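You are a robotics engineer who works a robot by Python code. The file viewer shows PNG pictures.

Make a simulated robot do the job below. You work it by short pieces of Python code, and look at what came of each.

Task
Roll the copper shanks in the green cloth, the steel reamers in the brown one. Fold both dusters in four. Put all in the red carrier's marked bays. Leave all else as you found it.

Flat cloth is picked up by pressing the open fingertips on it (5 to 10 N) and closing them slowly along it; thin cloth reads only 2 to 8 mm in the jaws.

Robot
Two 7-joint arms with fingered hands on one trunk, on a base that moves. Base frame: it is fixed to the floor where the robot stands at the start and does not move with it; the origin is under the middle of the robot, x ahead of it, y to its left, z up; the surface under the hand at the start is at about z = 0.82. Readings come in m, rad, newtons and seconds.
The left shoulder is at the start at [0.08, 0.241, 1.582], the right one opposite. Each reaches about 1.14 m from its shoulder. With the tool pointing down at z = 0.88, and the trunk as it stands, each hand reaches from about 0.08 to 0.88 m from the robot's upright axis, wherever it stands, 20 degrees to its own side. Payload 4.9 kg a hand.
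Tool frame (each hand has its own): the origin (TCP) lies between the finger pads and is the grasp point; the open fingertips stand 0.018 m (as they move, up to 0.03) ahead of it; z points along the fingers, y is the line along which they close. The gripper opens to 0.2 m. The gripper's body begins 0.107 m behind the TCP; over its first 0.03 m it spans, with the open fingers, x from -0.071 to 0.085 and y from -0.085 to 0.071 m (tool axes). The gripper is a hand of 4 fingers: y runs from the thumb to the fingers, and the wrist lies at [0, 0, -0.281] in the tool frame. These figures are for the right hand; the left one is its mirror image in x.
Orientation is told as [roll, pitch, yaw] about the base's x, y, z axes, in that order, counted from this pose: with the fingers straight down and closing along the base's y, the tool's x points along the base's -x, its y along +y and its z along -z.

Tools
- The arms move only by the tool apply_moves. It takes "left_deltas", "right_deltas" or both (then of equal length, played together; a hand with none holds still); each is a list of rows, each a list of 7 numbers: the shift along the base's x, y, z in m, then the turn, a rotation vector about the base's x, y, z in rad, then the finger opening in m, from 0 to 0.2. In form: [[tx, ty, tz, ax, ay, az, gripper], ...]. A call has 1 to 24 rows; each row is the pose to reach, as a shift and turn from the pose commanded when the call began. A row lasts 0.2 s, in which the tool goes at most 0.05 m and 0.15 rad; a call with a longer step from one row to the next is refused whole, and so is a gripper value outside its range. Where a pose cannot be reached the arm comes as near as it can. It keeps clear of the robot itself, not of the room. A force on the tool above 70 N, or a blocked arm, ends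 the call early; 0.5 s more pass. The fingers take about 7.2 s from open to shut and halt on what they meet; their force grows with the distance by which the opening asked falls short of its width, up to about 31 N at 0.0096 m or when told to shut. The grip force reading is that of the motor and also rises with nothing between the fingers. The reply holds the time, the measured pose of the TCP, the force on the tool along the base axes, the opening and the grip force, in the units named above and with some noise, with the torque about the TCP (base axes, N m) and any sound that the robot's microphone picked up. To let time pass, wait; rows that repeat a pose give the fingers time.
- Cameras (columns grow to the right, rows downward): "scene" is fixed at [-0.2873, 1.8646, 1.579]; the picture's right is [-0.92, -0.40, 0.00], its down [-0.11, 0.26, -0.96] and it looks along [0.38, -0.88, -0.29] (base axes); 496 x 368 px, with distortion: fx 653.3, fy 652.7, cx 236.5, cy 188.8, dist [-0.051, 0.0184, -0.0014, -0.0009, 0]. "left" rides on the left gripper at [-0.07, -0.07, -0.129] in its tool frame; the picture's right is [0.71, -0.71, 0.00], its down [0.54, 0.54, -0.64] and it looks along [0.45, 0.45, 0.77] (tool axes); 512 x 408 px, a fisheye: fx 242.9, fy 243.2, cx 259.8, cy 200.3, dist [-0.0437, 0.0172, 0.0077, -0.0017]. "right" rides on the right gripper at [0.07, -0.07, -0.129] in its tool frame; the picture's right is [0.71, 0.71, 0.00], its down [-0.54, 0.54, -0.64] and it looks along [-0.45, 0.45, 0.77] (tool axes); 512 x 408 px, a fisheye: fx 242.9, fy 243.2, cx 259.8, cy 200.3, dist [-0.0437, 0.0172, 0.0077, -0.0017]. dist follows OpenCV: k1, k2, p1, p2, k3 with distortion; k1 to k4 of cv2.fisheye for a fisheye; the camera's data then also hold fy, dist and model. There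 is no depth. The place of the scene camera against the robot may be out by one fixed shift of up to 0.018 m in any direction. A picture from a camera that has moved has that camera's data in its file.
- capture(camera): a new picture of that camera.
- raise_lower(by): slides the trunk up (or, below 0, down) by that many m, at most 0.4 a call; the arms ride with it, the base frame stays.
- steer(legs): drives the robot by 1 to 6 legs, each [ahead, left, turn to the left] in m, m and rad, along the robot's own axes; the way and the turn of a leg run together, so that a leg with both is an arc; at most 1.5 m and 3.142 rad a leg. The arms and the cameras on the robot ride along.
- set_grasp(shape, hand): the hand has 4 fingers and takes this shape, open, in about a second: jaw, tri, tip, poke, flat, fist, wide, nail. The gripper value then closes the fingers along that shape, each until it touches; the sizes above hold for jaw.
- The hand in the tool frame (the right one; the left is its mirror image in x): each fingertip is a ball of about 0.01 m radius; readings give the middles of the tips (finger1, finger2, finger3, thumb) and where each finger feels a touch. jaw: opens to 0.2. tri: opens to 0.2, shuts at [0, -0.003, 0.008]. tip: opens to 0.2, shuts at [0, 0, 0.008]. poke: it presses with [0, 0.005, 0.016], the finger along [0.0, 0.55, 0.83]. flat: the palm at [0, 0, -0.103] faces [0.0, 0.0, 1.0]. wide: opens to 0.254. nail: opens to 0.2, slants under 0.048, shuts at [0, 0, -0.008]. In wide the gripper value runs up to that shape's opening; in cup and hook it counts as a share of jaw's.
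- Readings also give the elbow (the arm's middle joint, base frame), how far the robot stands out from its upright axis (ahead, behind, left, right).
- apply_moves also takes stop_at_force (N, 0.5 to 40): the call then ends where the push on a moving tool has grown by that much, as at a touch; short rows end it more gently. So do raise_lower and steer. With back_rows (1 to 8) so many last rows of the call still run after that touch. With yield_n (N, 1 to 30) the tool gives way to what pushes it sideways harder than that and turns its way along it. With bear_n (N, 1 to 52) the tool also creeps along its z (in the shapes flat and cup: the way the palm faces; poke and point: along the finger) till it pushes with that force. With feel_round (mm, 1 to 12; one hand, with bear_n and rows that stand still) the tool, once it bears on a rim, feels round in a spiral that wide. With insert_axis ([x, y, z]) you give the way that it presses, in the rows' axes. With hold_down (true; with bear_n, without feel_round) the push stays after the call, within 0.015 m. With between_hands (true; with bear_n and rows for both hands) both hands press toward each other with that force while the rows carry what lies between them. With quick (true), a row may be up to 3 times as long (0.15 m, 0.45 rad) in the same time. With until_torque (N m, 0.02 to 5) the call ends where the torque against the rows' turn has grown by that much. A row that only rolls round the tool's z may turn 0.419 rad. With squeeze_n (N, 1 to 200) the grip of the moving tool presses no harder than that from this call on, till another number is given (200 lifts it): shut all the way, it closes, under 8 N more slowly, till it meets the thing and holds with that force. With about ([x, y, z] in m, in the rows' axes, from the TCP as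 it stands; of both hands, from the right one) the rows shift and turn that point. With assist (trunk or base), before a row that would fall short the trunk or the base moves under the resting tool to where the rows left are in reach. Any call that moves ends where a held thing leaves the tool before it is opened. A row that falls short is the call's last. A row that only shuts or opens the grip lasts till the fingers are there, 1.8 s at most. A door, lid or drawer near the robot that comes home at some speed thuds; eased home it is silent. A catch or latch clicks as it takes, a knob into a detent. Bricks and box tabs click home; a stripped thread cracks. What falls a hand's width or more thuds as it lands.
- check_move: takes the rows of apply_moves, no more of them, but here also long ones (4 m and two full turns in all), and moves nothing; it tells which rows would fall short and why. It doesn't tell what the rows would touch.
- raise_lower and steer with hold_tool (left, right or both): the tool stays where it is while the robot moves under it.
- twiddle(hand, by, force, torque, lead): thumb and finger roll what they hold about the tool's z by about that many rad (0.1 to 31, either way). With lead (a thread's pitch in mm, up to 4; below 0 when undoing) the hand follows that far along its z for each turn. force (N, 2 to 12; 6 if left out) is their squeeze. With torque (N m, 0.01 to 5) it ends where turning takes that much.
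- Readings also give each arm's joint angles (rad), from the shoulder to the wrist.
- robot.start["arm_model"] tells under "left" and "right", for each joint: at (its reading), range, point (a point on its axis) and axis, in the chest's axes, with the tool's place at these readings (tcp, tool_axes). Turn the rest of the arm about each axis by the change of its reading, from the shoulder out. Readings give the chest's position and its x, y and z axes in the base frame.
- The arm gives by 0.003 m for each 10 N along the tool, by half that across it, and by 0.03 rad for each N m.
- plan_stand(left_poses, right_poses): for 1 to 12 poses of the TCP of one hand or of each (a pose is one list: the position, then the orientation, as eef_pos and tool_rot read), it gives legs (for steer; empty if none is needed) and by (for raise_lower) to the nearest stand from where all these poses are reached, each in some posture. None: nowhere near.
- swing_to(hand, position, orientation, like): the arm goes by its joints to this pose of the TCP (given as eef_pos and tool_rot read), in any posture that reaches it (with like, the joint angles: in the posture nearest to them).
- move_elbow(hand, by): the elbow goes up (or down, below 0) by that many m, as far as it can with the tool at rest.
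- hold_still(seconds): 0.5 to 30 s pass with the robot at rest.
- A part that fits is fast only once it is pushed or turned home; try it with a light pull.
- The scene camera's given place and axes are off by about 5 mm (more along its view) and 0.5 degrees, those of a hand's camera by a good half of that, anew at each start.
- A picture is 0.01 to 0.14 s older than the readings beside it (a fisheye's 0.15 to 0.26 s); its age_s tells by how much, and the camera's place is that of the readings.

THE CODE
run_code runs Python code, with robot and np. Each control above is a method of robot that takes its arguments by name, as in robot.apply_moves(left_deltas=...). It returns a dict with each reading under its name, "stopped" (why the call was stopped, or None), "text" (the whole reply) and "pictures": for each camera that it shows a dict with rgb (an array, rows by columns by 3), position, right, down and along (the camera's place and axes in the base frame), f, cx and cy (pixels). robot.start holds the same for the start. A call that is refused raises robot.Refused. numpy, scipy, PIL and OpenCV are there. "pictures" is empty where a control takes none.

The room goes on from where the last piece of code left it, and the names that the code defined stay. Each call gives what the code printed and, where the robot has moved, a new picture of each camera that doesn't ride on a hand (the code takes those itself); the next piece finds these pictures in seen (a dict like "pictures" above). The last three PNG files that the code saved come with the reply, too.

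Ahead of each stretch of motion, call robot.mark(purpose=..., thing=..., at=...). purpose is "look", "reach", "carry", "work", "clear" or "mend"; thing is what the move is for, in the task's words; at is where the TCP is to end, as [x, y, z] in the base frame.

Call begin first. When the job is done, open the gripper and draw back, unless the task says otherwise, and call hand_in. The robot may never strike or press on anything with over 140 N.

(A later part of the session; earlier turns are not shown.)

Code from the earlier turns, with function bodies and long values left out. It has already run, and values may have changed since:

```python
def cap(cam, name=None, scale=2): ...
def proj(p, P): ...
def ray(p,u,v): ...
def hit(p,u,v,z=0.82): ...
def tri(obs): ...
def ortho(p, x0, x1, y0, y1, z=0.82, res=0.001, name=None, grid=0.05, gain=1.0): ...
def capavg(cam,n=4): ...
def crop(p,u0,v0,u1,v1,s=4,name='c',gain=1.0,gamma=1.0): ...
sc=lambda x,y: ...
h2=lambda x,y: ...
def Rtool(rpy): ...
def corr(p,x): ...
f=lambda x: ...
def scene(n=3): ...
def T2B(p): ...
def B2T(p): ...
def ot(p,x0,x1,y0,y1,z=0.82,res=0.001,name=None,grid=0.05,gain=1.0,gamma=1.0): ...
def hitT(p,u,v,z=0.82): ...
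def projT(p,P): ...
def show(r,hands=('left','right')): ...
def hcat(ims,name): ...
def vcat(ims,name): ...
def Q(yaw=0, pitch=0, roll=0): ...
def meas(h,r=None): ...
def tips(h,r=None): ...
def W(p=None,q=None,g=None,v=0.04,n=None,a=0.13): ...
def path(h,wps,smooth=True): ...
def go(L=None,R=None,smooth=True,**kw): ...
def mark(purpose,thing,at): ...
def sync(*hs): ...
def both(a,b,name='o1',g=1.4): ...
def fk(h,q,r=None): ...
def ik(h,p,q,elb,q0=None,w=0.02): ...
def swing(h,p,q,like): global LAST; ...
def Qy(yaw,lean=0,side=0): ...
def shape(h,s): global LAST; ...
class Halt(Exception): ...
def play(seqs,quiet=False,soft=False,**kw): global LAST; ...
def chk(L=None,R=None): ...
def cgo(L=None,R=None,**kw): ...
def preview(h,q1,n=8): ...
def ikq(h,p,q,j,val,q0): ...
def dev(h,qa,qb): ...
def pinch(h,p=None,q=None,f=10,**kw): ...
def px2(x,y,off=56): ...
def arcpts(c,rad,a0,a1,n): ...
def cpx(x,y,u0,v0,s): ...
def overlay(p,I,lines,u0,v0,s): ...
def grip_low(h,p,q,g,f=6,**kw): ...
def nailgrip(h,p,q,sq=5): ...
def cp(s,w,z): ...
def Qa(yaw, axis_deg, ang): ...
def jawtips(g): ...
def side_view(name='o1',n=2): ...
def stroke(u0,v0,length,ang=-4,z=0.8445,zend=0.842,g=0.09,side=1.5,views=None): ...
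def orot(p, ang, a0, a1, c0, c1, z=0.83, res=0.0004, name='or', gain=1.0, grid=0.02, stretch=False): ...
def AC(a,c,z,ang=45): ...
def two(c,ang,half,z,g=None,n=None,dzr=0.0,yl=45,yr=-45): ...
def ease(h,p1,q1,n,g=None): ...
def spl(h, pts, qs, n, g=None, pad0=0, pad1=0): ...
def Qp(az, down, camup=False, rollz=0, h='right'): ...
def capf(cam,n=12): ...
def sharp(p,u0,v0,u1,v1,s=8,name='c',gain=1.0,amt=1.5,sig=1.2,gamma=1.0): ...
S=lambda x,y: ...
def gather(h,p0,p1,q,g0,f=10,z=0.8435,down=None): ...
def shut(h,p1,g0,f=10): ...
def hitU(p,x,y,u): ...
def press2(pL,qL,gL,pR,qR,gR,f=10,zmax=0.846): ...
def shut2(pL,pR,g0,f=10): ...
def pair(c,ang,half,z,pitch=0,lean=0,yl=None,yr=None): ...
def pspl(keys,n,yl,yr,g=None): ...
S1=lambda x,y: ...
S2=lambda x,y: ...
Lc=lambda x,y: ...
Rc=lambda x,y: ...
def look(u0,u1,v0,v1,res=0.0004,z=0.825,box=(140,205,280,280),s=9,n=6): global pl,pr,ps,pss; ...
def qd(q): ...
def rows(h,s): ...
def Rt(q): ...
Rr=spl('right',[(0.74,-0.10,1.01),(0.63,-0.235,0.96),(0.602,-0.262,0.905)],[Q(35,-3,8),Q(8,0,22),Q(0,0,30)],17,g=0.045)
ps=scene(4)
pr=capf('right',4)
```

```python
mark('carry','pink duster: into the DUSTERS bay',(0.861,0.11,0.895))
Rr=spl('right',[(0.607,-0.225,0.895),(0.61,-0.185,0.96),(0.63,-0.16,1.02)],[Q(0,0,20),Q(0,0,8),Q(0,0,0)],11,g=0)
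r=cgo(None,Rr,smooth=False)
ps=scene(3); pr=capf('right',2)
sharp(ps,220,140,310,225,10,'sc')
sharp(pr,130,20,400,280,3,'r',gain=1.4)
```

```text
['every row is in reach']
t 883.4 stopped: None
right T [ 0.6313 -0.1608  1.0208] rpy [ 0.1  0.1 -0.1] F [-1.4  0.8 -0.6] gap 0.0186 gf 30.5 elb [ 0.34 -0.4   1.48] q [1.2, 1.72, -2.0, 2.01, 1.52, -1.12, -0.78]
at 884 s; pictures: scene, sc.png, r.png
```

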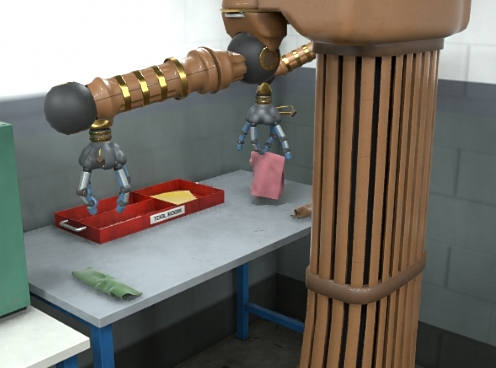

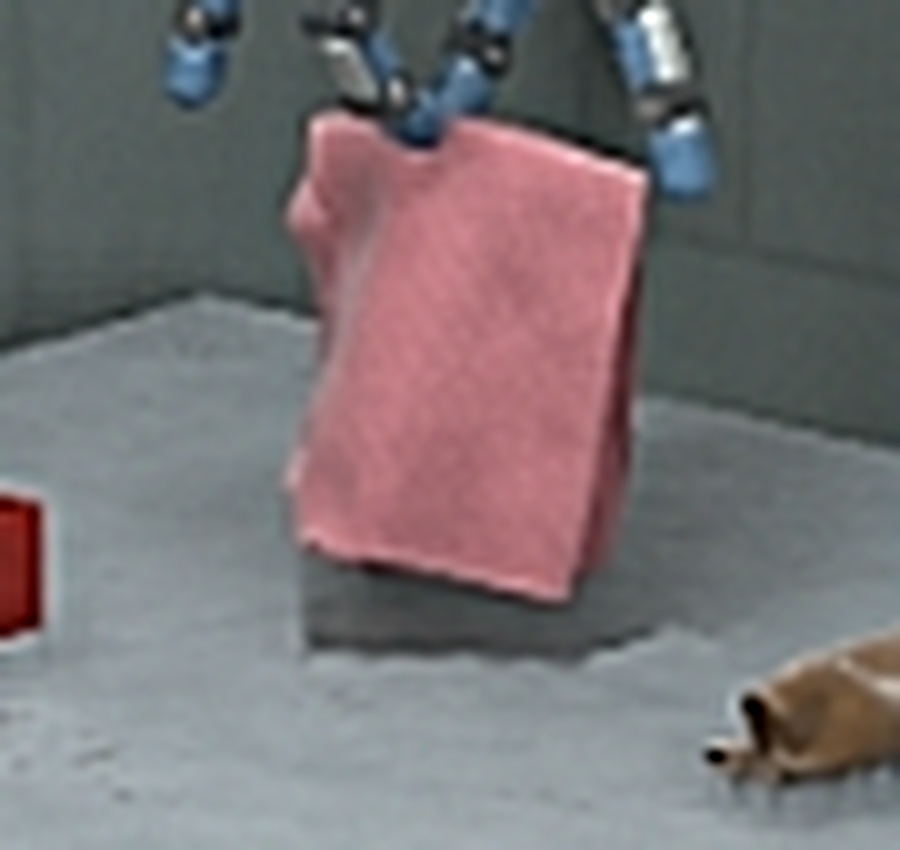

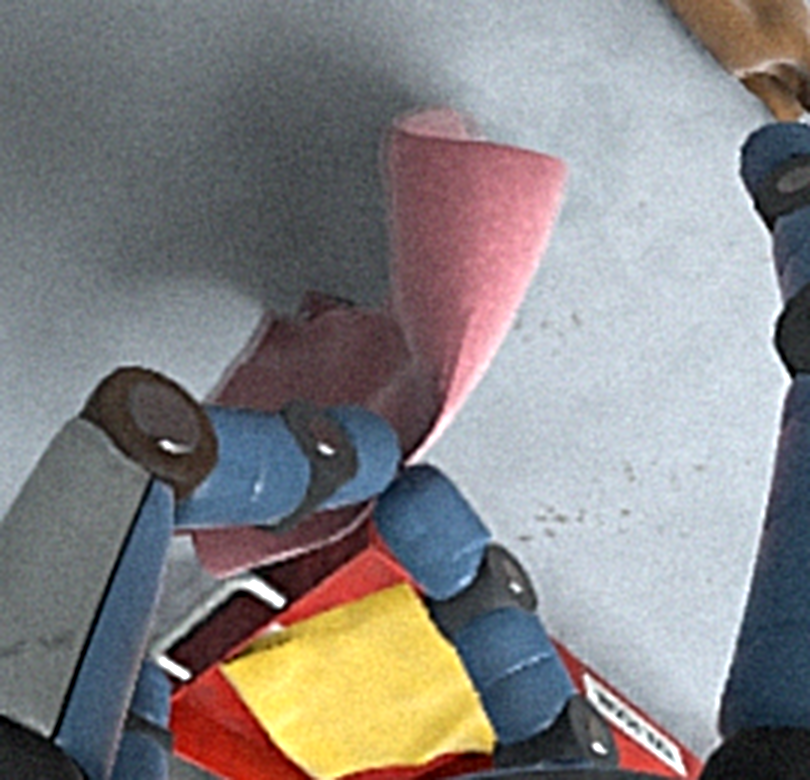

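```python
pts=[(0.73,-0.235,1.025),(0.835,-0.275,1.005),(0.861,-0.225,0.968),(0.861,-0.15,0.93),(0.861,-0.05,0.925),(0.861,0.045,0.908),(0.861,0.112,0.897)]
qs=[Q(0,0,0),Q(0,0,0),Q(0,0,0),Q(0,0,-3),Q(0,0,-8),Q(0,0,-14),Q(0,0,-20)]
Rr=spl('right',pts,qs,24,g=0)
d=[np.linalg.norm(np.array(a['p'] if isinstance(a,dict) else a[0])-np.array(b['p'] if isinstance(b,dict) else b[0])) for a,b in zip(Rr[1:],Rr[:-1])]
print(max(d))
```

```text
0.04430019055203906
at 884 s; pictures: none, as the robot has not moved
```

```python
r=cgo(None,spl('right',[(0.74,-0.23,1.025),(0.856,-0.27,1.008)],[Q(0,0,0)]*2,11,g=0),smooth=False,quiet=True)
pts=[(0.861,-0.222,0.968),(0.861,-0.15,0.93),(0.861,-0.05,0.925),(0.861,0.045,0.908),(0.861,0.112,0.897)]
qs=[Q(0,0,0),Q(0,0,-3),Q(0,0,-8),Q(0,0,-14),Q(0,0,-20)]
r=cgo(None,spl('right',pts,qs,23,g=0),smooth=False)
ps=scene(3); pr=capf('right',3)
sharp(ps,135,145,235,220,10,'sc')
sharp(pr,60,0,460,330,2.5,'r',gain=1.4)
print(tips('right').round(3))
```

```text
['every row is in reach']
['every row is in reach']
t 894.8 stopped: None
right T [0.8627 0.1101 0.897 ] rpy [-20.   0.  -0.] F [-1.3  1.7 -0.2] gap 0.0186 gf 31.5 elb [ 0.58 -0.04  1.36] q [0.17, 1.44, -2.1, 1.01, 1.51, -1.32, -0.66]
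[[0.747 0.107 0.891]
 [0.862 0.117 0.892]
 [0.979 0.108 0.891]
 [0.863 0.099 0.897]]
at 895 s; pictures: scene, sc.png, r.png
```

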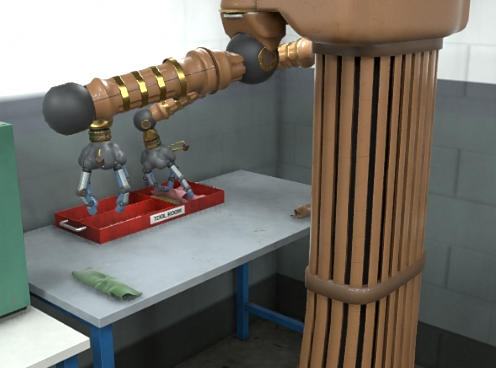

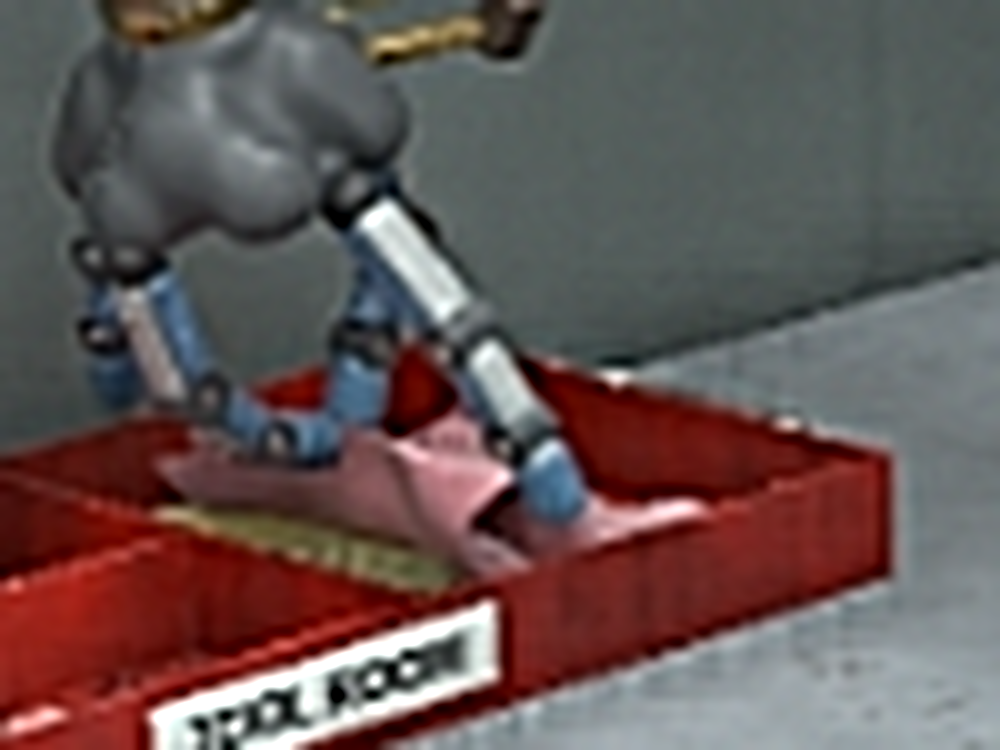

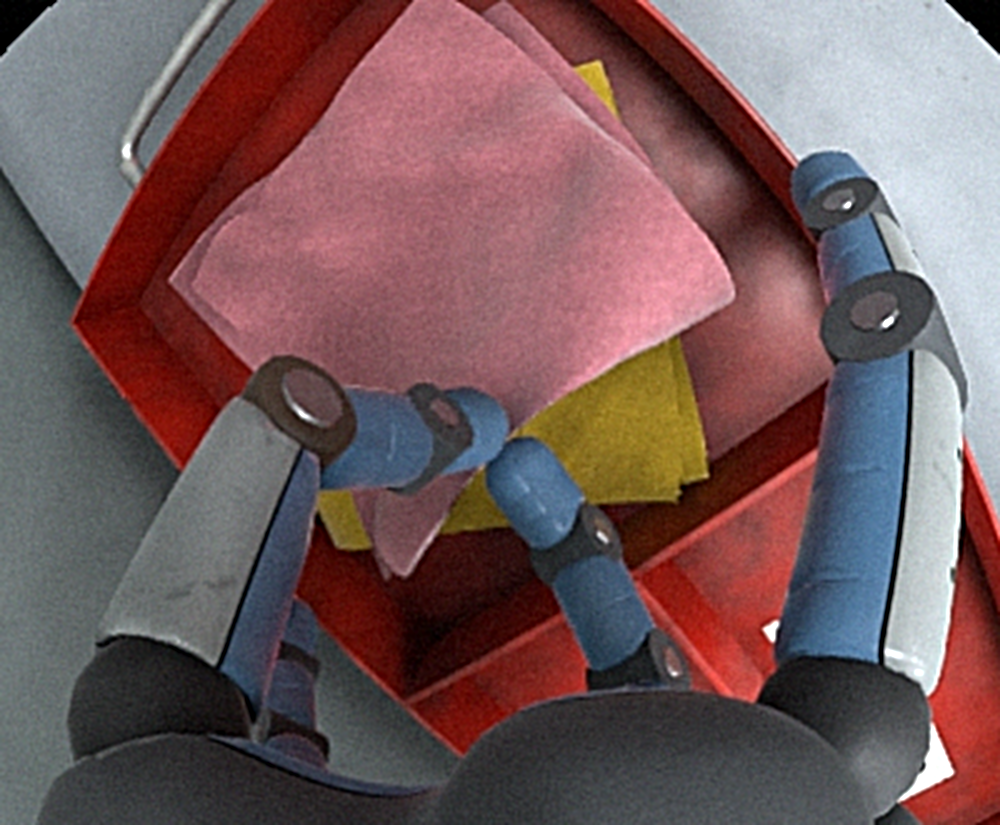

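```python
r=cgo(None,[W((0.861,0.124,0.893),Q(0,0,-22),0,n=3)],quiet=True)
mark('clear','pink duster: let go',(0.80,0.16,1.02))
r=cgo(None,[W((0.861,0.124,0.893),None,0.026,n=5),W((0.861,0.145,0.897),None,0.035,n=4)],smooth=False,quiet=True)
Rr=spl('right',[(0.86,0.152,0.925),(0.84,0.14,0.98),(0.81,0.12,1.02)],[Q(0,0,-20),Q(0,-3,-10),Q(0,-6,0)],9,g=0.06)
r=cgo(None,Rr,smooth=False)
ps=scene(8); pr=capf('right',8)
sharp(ps,140,160,230,220,11,'sc')
ot(pr,0.72,1.0,-0.09,0.21,0.84,0.0004,name='o1',grid=0.05,gain=1.4)
sharp(pr,60,0,460,330,2.5,'r',gain=1.4)
```

```text
['every row is in reach']
['every row is in reach']
['every row is in reach']
t 900.9 stopped: None
right T [0.8113 0.1188 1.0207] rpy [-0.3 -6.3  0.2] F [-0.5  0.3  0.2] gap 0.0594 gf 0.1 elb [ 0.54 -0.19  1.45] q [0.54, 1.62, -1.93, 1.6, 1.51, -1.16, -0.5]
at 901 s; pictures: scene, sc.png, o1.png, r.png
```

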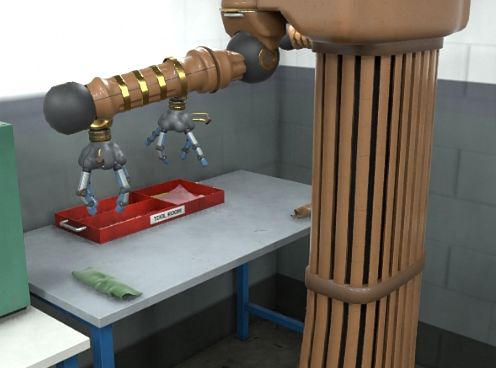

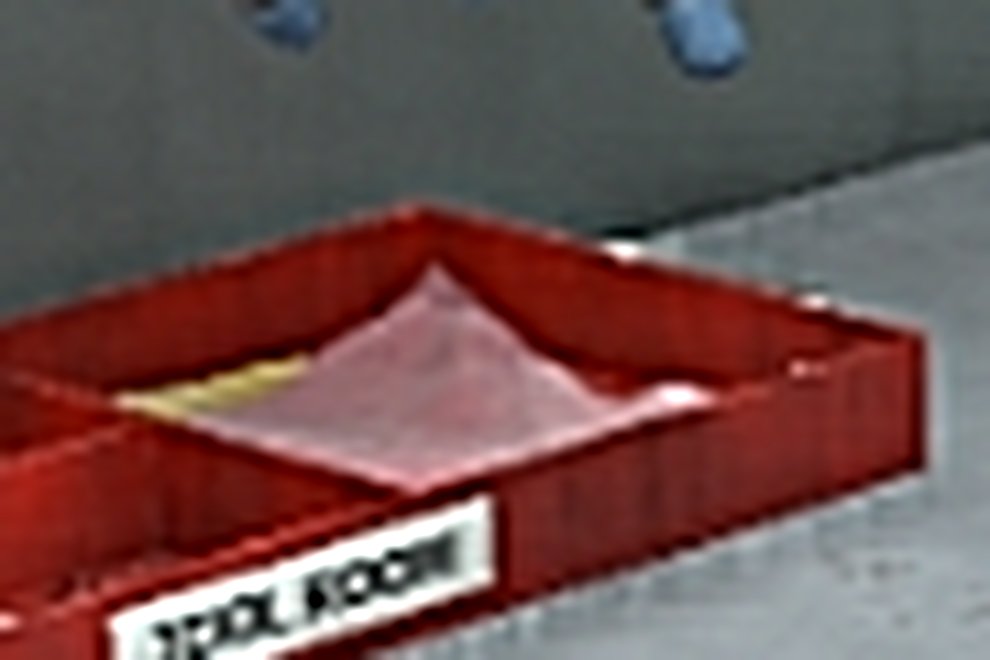

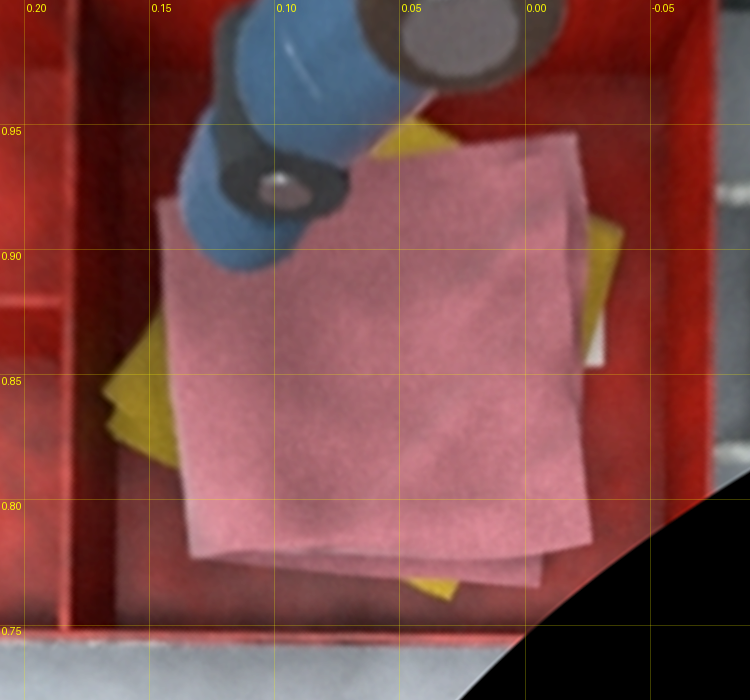

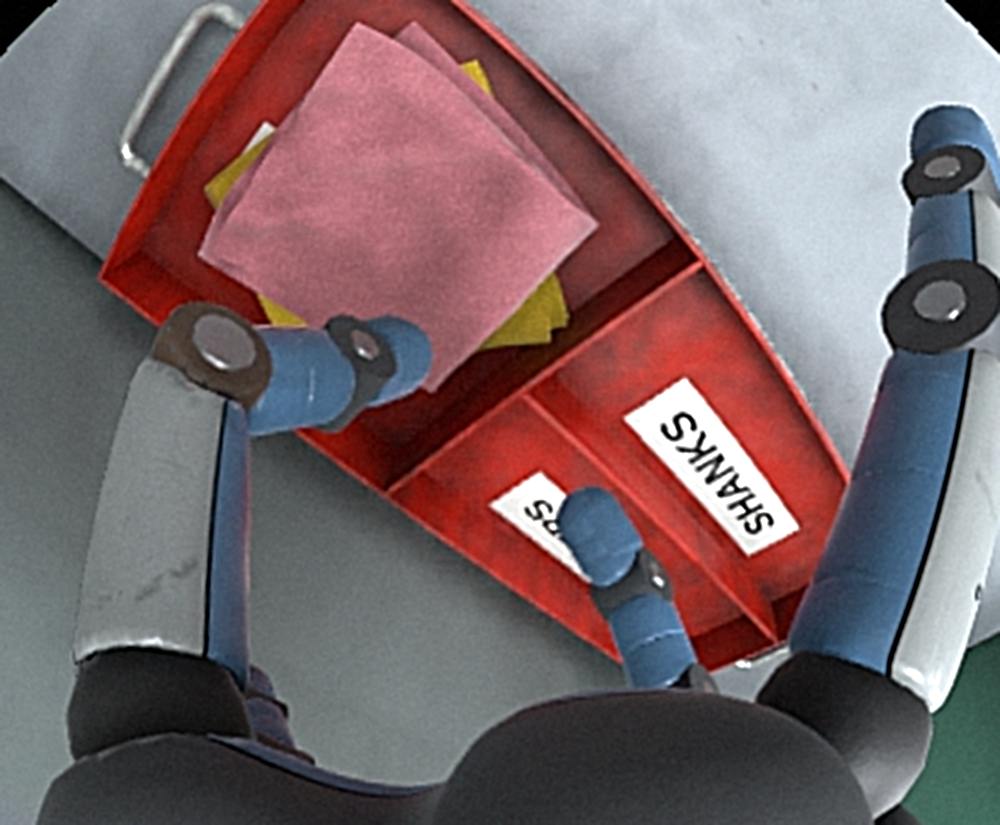

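```python
pl=capf('left',12); ps=scene(12)
ot(pl,0.33,0.66,0.58,0.82,0.84,0.0003,name='o1',grid=0.02,gain=1.7)
sharp(ps,62,258,152,308,12,'sc')
sharp(pl,100,0,420,200,3,'l',gain=1.6)
```

```text
at 901 s; pictures: o1.png, sc.png, l.png
```

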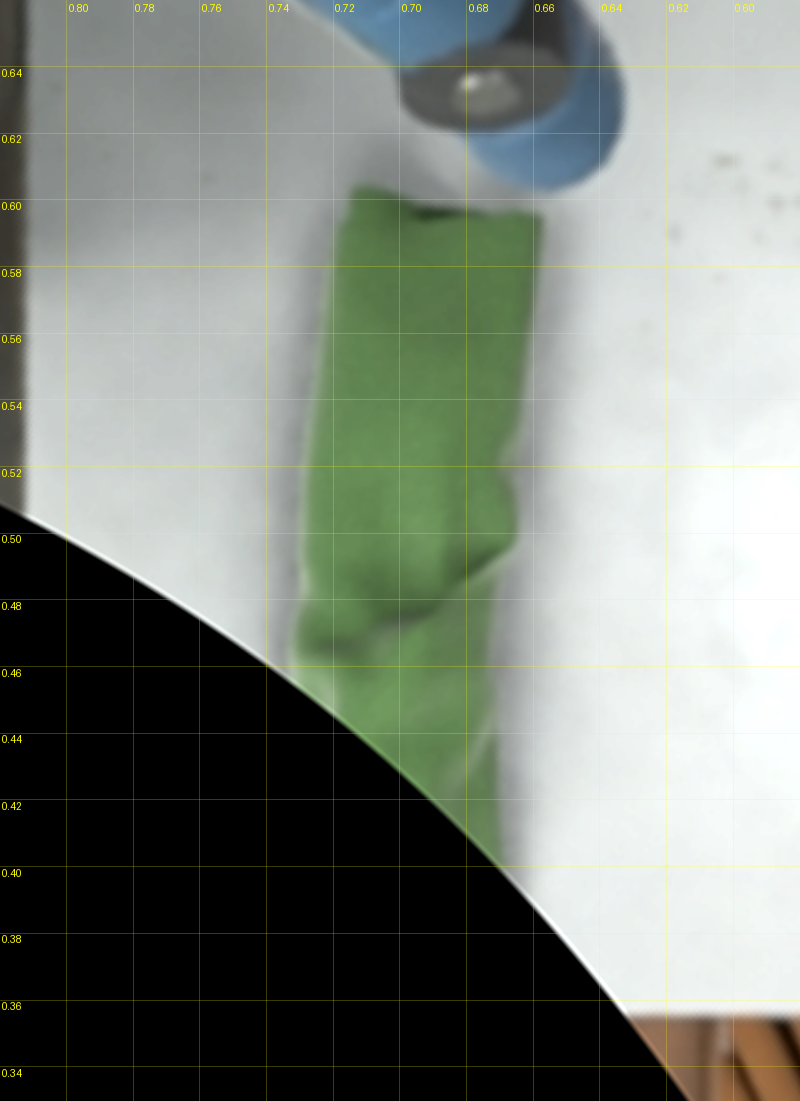

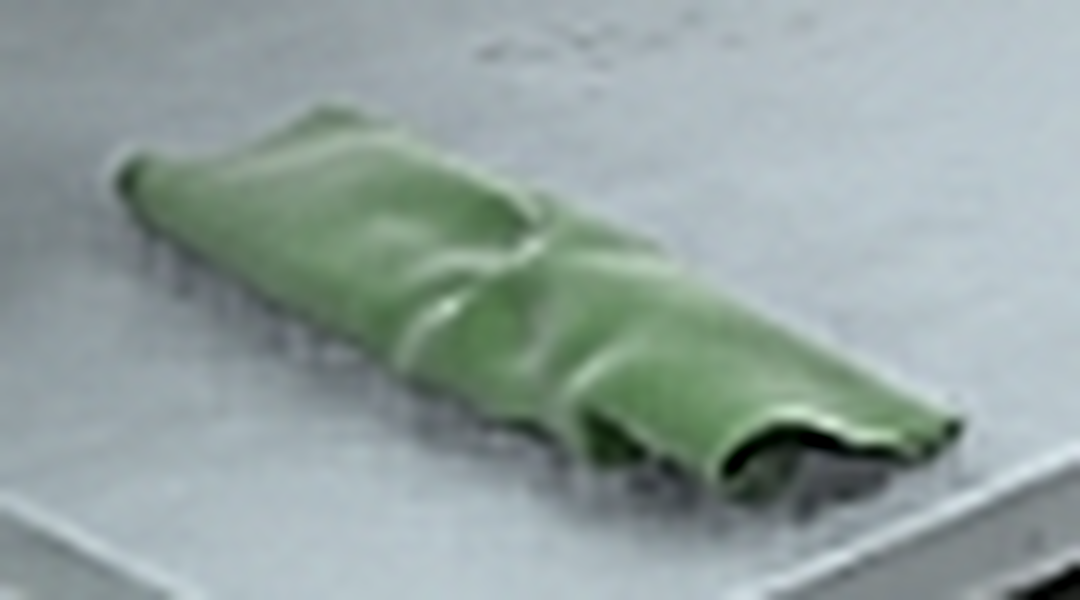

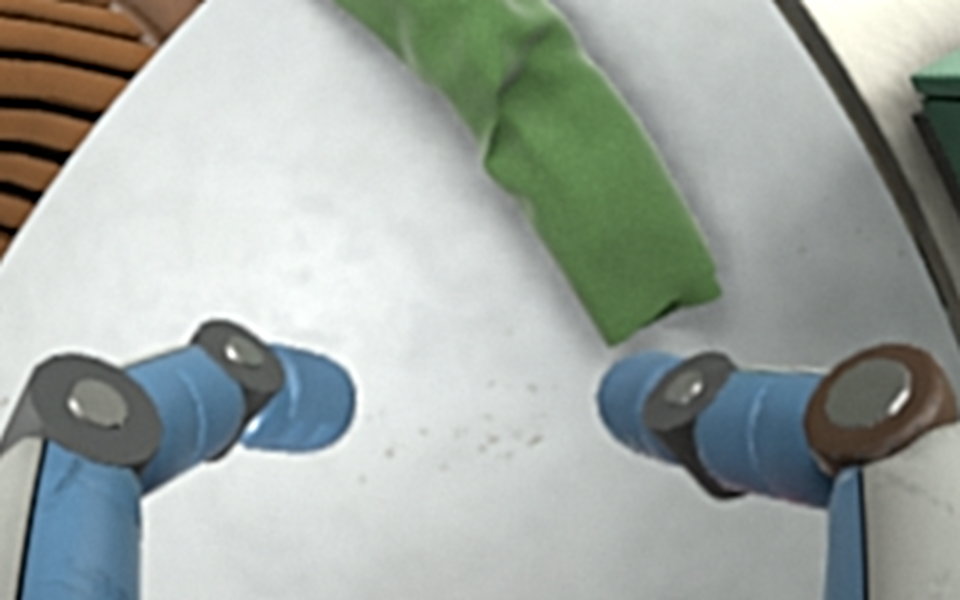

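```python
mark('reach','green roll: both ends',(0.612,0.686,0.845))
r=shape('right','jaw')
r=robot.steer(legs=[[0,0.10,0]]); LAST=r; sync()
show(r); print([l for l in r['text'].split('\n') if 'robot x' in l or 'stopp' in l or 'bump' in l or 'sound' in l])
x=r['robot x, y, heading'] if 'robot x, y, heading' in r else None
print(B2T(np.array([x[0],x[1],0])).round(4), np.degrees(x[2]))
```

```text
t 903.7 stopped: None
left T [0.5601 0.72   1.0203] rpy [ -0.3  -3.  185.3] F [-0.7  0.5 -0.5] gap 0.0806 gf 0.2 elb [0.28 1.01 1.36] q [1.35, 1.41, -1.81, 2.19, 1.33, -1.5, -0.61]
right T [0.8117 0.2181 1.0208] rpy [-0.2 -6.1  0.2] F [ 0.6  0.9 -0.5] gap 0.1998 gf 0.0 elb [ 0.54 -0.1   1.45] q [0.55, 1.62, -1.93, 1.59, 1.51, -1.16, -0.5]
['robot x, y, heading: [0.1589, 0.3098, -0.306]']
[0.0572 0.3434 0.    ] -17.53250853100319
at 904 s; pictures: scene
```

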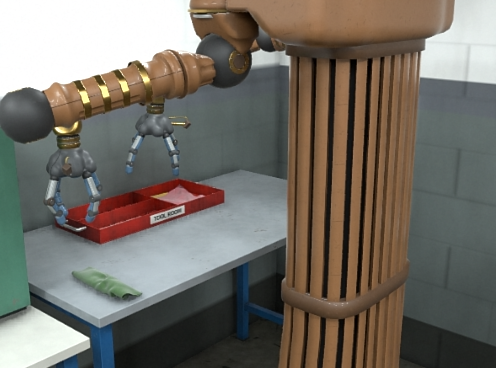

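```python
pl0=capf('left',8)
ot(pl0,0.33,0.66,0.58,0.82,0.835,0.0004,name='o0',grid=0.02,gain=1.7)
Lr=spl('left',[(0.46,0.71,0.99),(0.375,0.703,0.925)],[Q(203,5),Q(221,5)],22,g=0.105)
Rr=spl('right',[(0.74,0.40,1.02),(0.655,0.60,0.98),(0.625,0.686,0.91)],[Q(45,-3),Q(100,0),Q(131,0)],22,g=0.105)
r=cgo(Lr,Rr,smooth=False)
pl=capf('left',10); pr=capf('right',10)
a=sharp(pl,150,60,370,300,3.5,'l',gain=1.5); b=sharp(pr,150,60,370,300,3.5,'r',gain=1.7)
```

```text
['every row is in reach']
t 910.2 stopped: None
left T [0.3749 0.702  0.9255] rpy [  -3.3   -3.7 -139. ] F [ 0.9  1.9 -0.4] gap 0.1047 gf 0.0 elb [0.12 1.   1.28] q [1.7, 1.25, -2.21, 2.46, 0.94, -1.52, 0.05]
right T [0.6252 0.6857 0.91  ] rpy [1.000e-01 0.000e+00 1.307e+02] F [-0.8 -1.6  0.7] gap 0.1047 gf 0.1 elb [0.53 0.31 1.34] q [-0.39, 1.37, -1.88, 1.0, 1.56, -1.2, -2.42]
at 910 s; pictures: scene, o0.png, l.png, r.png
```

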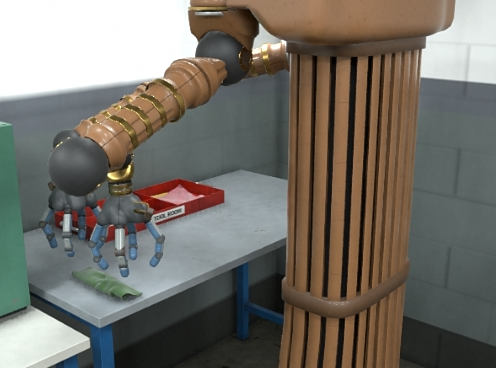

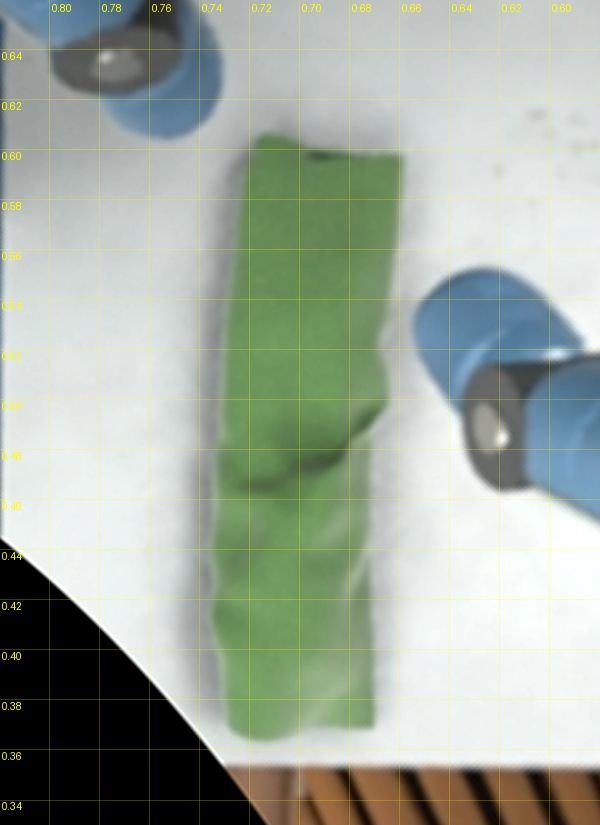

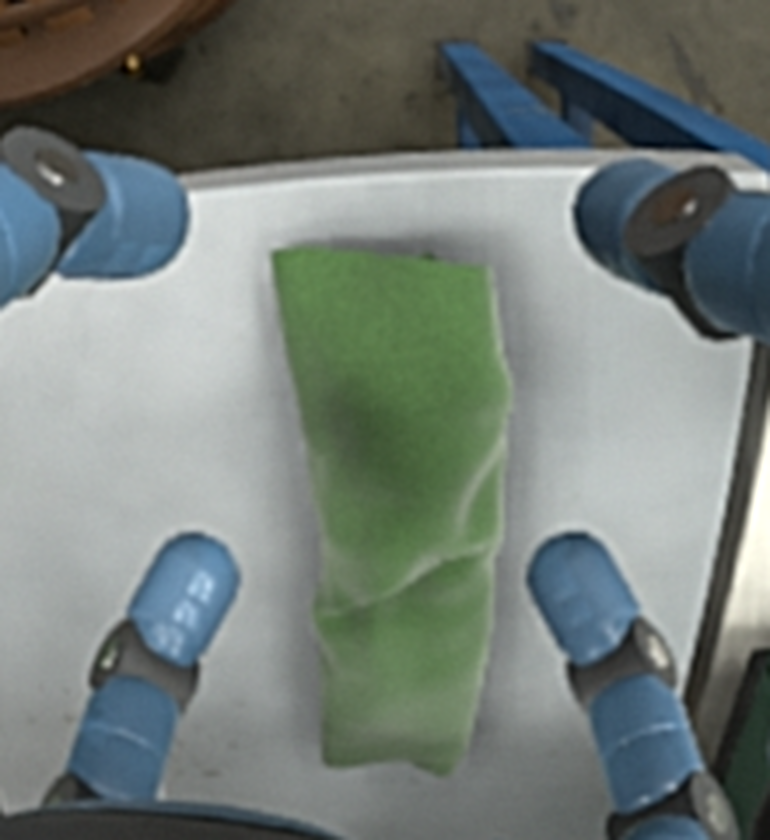

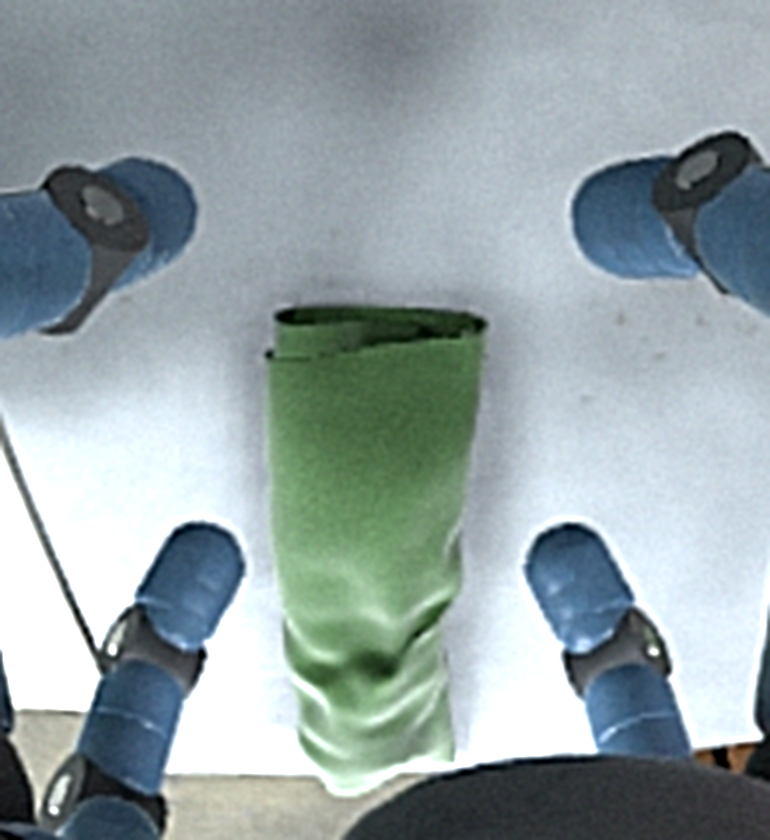

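```python
r=cgo(None,[W((0.620,0.6865,0.865),Q(131,0),0.105,n=3)],quiet=True)
r=gather('right',(0.620,0.6865),(0.584,0.689),Q(131,0),0.105,f=10)
pr=capf('right',4); ps=scene(4)
sharp(pr,150,60,370,300,3.5,'r',gain=1.7)
sharp(ps,40,225,152,308,9,'sc')
```

```text
['every row is in reach']
['every row is in reach']
pressed [0.6197 0.6858 0.8396] [-2.4 -0.4  9.2] [[0.0623, -0.0034, 0.0194], [-0.0026, 0.062, 0.0203], [-0.0621, -0.0031, 0.0193], None]
t 918.8 stopped: None
right T [0.5864 0.6897 0.841 ] rpy [ -0.2   0.  130.6] F [2.6 2.2 9.3] gap 0.0 gf 31.2 elb [0.51 0.32 1.3 ] q [-0.44, 1.27, -1.9, 0.98, 1.49, -1.14, -2.37]
[[0.595 0.682 0.832]
 [0.575 0.681 0.832]
 [0.575 0.704 0.834]
 [0.591 0.693 0.831]]
at 919 s; pictures: scene, r.png, sc.png
```

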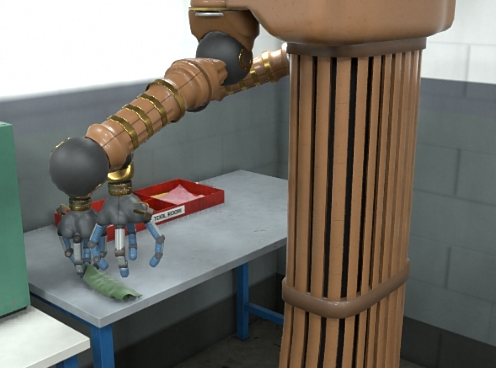

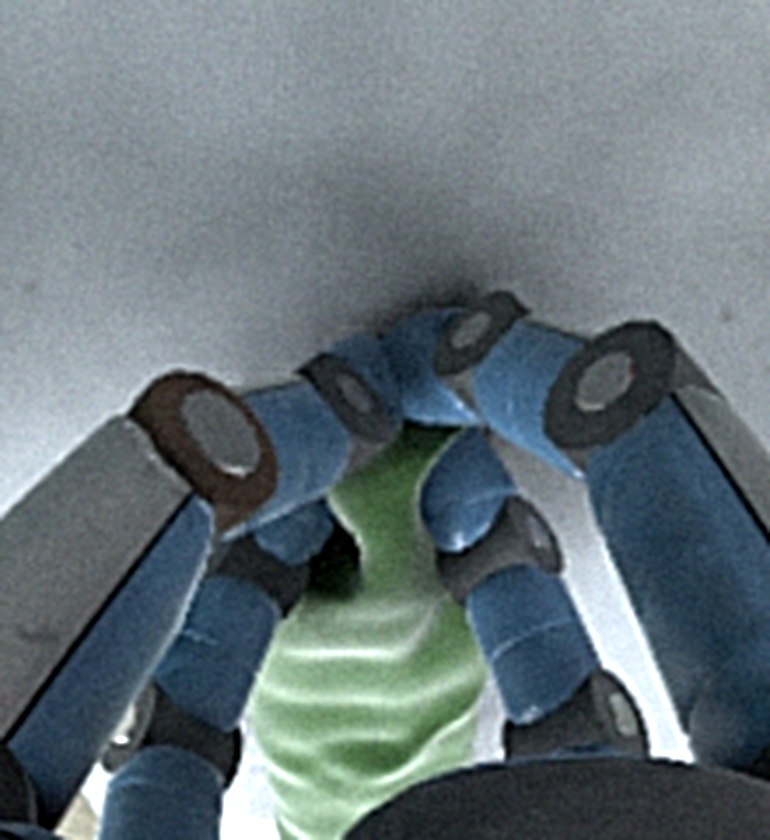

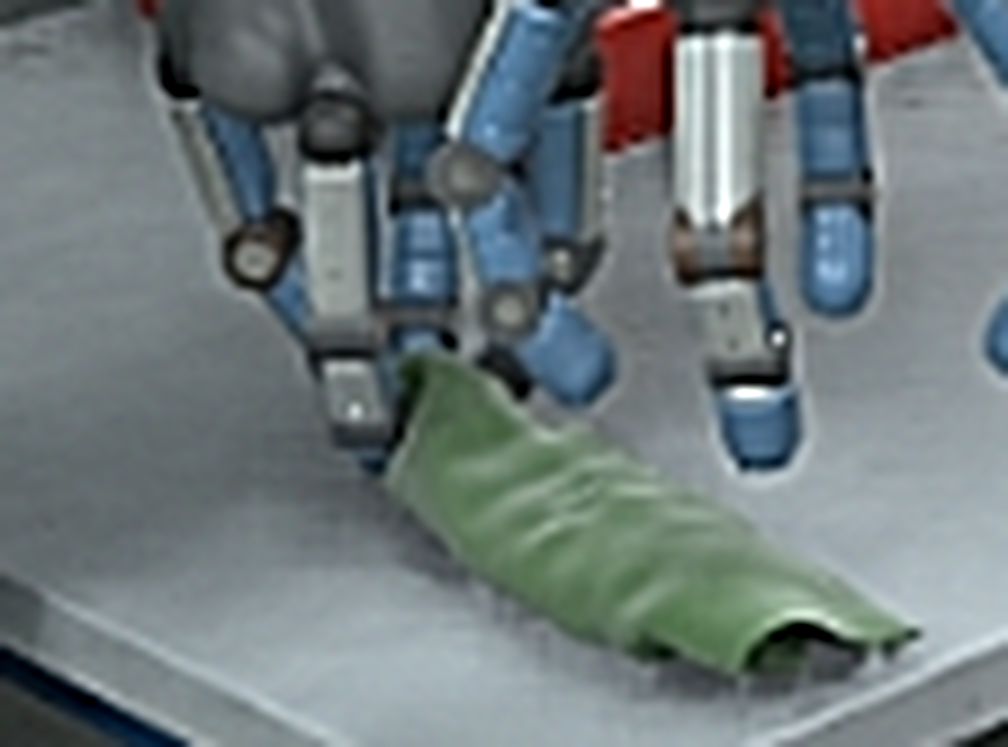

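```python
mark('carry','green roll: draw it clear of the table edge',(0.645,0.685,0.845))
r=cgo(None,[W((0.595,0.689,0.845),None,0,n=2),W((0.648,0.685,0.845),None,0,n=6)])
print(tips('right').round(3))
pr=capf('right',4); ps=scene(4); pl=capf('left',8)
sharp(pr,150,60,370,300,3.5,'r',gain=1.7)
sharp(ps,40,225,152,308,9,'sc')
ot(pl,0.33,0.66,0.58,0.82,0.832,0.0004,name='o1',grid=0.02,gain=1.6)
```

```text
['every row is in reach']
t 921.0 stopped: None
right T [0.6457 0.6845 0.8447] rpy [ 2.000e-01 -1.000e-01  1.307e+02] F [-3.7  0.8  0.7] gap 0.0 gf 31.2 elb [0.5  0.33 1.29] q [-0.47, 1.25, -1.83, 0.76, 1.52, -1.17, -2.57]
[[0.655 0.677 0.836]
 [0.634 0.676 0.836]
 [0.634 0.699 0.838]
 [0.65  0.687 0.834]]
at 923 s; pictures: scene, r.png, sc.png, o1.png
```

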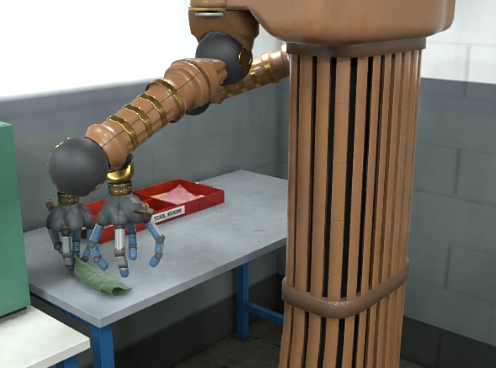

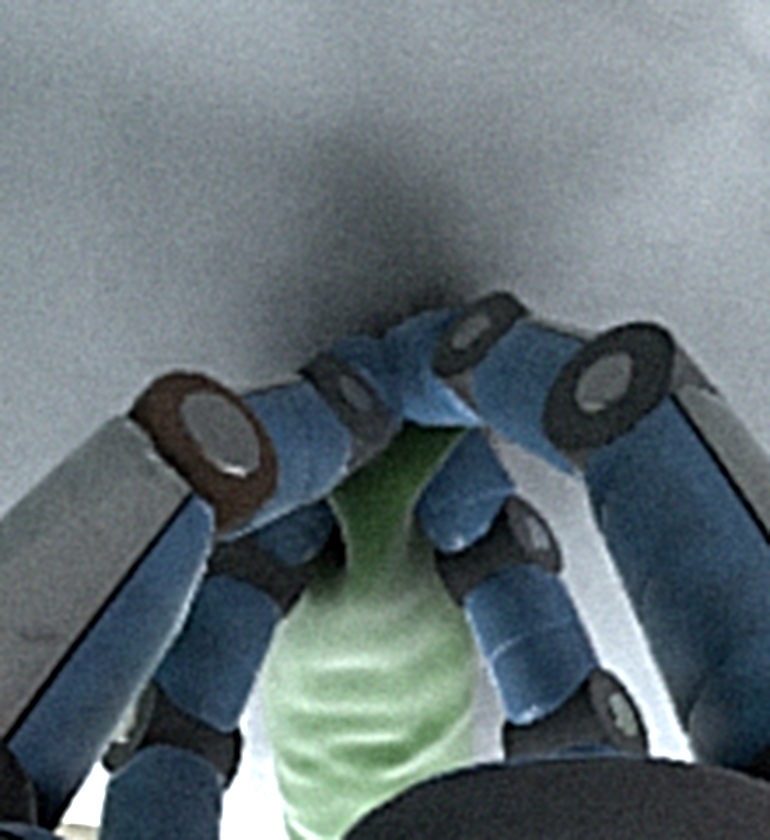

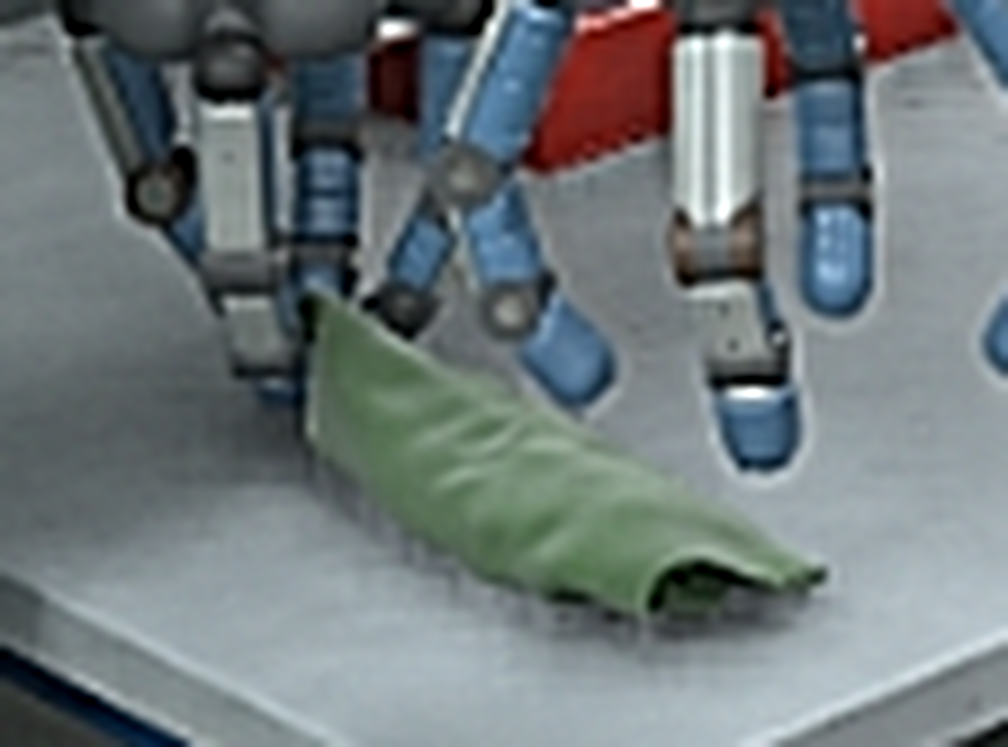

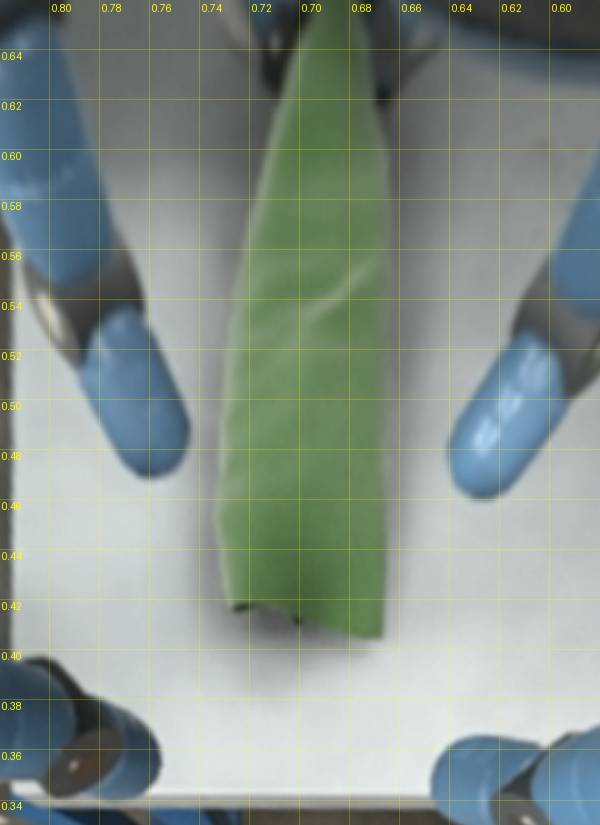

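```python
mark('reach','green roll: near end',(0.436,0.698,0.841))
r=cgo([W((0.40,0.699,0.868),Q(222,0),0.108,n=4)],None,quiet=True)
r=gather('left',(0.401,0.699),(0.436,0.698),Q(222,0),0.108,f=10)
pl=capf('left',4); ps=scene(4)
sharp(pl,150,60,370,300,3.5,'l',gain=1.6)
sharp(ps,40,225,152,308,9,'sc')
```

```text
['every row is in reach']
['every row is in reach']
pressed [0.4008 0.6984 0.8395] [-1.9  3.5 12.1] [[-0.0627, -0.0007, 0.0194], [-0.0006, 0.0631, 0.0193], [0.064, 0.0001, 0.0197], None]
t 931.8 stopped: None
left T [0.4347 0.6975 0.8427] rpy [  -0.2   -0.6 -138. ] F [-4.4  1.4 10.7] gap 0.0 gf 31.1 elb [0.17 0.99 1.25] q [1.58, 1.18, -2.28, 2.25, 0.81, -1.35, 0.06]
[[0.426 0.69  0.83 ]
 [0.444 0.685 0.836]
 [0.447 0.709 0.834]
 [0.432 0.701 0.833]]
at 933 s; pictures: scene, l.png, sc.png
```

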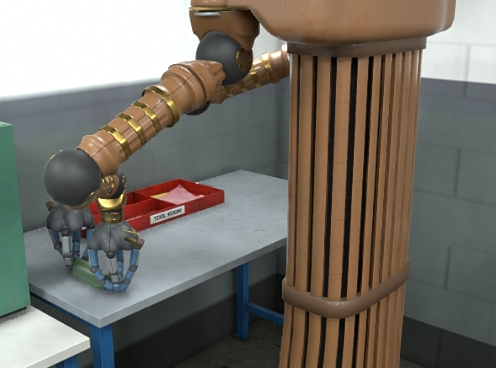

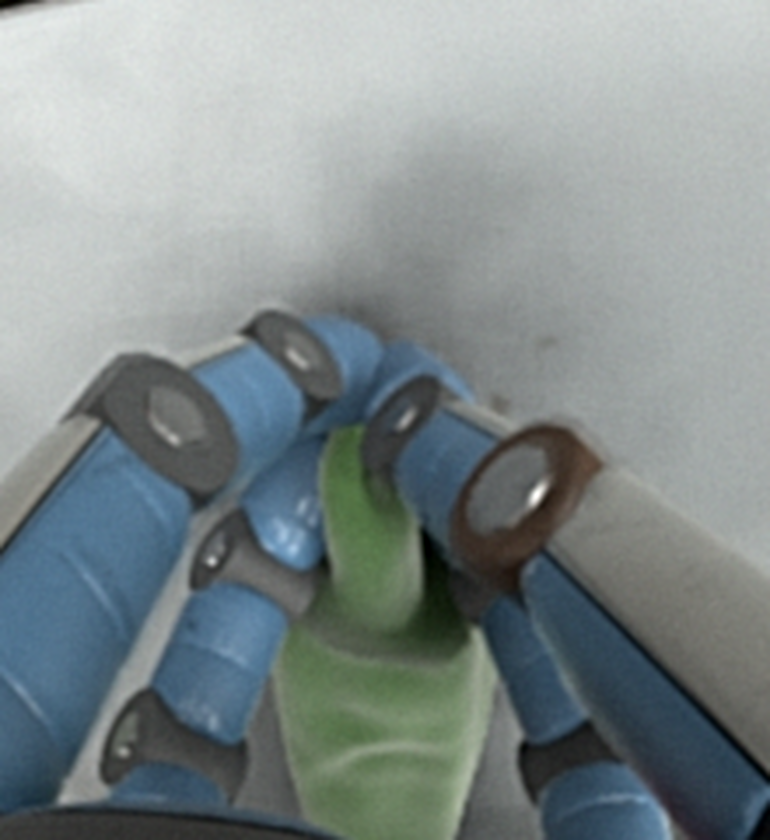

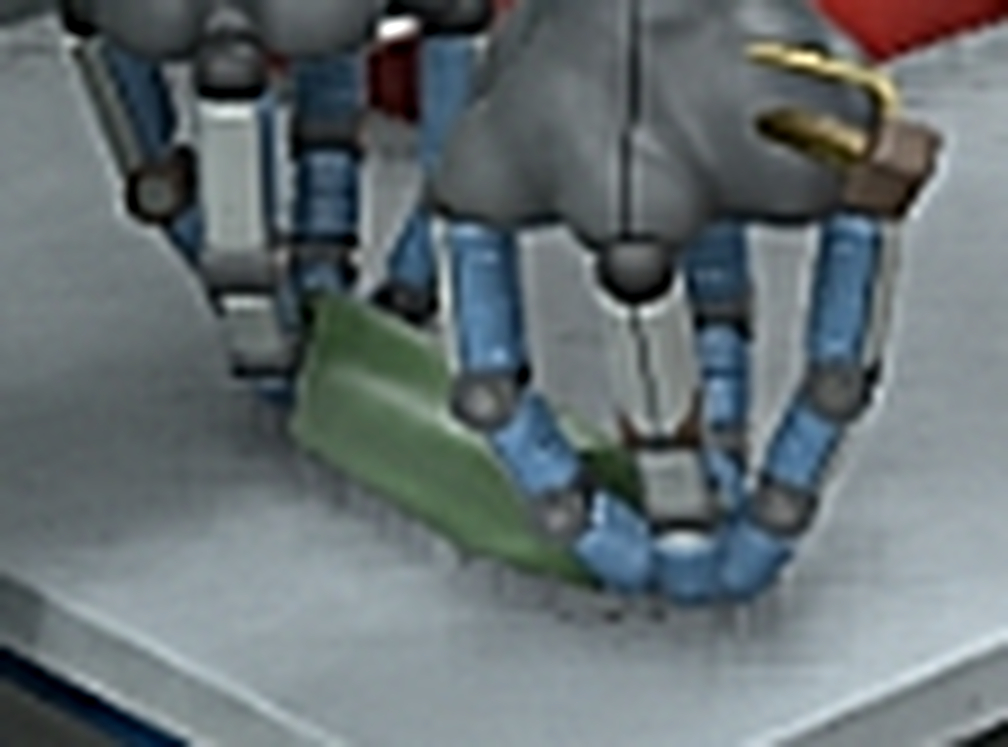

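```python
mark('carry','green roll: into the SHANKS bay',(0.80,0.45,0.85))
f0={h:B2T(np.array(LAST[h+'_wrist_force'])) for h in ('left','right')}
r=cgo([W((0.434,0.6975,0.85),Q(222,0),0,n=2),W((0.433,0.6975,0.882),None,0,n=4),W(n=3)],[W((0.647,0.685,0.85),Q(131,0),0,n=2),W((0.648,0.685,0.882),None,0,n=4),W(n=3)],smooth=False)
for h in ('left','right'): print(h,B2T(np.array(r[h+'_mean force'])).round(2), tips(h).round(3).tolist())
ps=scene(2); pl=capf('left',1)
sharp(ps,40,215,152,308,9,'sc')
sharp(pl,150,60,370,300,3.5,'l',gain=1.6)
```

```text
['every row is in reach']
t 934.7 stopped: None
left T [0.4348 0.6979 0.8827] rpy [   0.2    0.6 -137.9] F [ 0.3  2.  -4.5] gap 0.0 gf 31.2 elb [0.16 1.   1.26] q [1.6, 1.22, -2.23, 2.34, 0.84, -1.4, 0.1]
right T [0.6458 0.6842 0.8822] rpy [1.000e-01 1.000e-01 1.312e+02] F [-1.1  0.7 -3.8] gap 0.0 gf 31.4 elb [0.51 0.32 1.32] q [-0.43, 1.31, -1.84, 0.88, 1.54, -1.2, -2.52]
left [ 0.45  1.1  -4.56] [[0.426, 0.688, 0.872], [0.444, 0.686, 0.876], [0.448, 0.71, 0.875], [0.432, 0.701, 0.873]]
right [-1.72  0.59 -5.03] [[0.655, 0.677, 0.873], [0.635, 0.675, 0.874], [0.634, 0.701, 0.875], [0.649, 0.687, 0.872]]
at 935 s; pictures: scene, sc.png, l.png
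```

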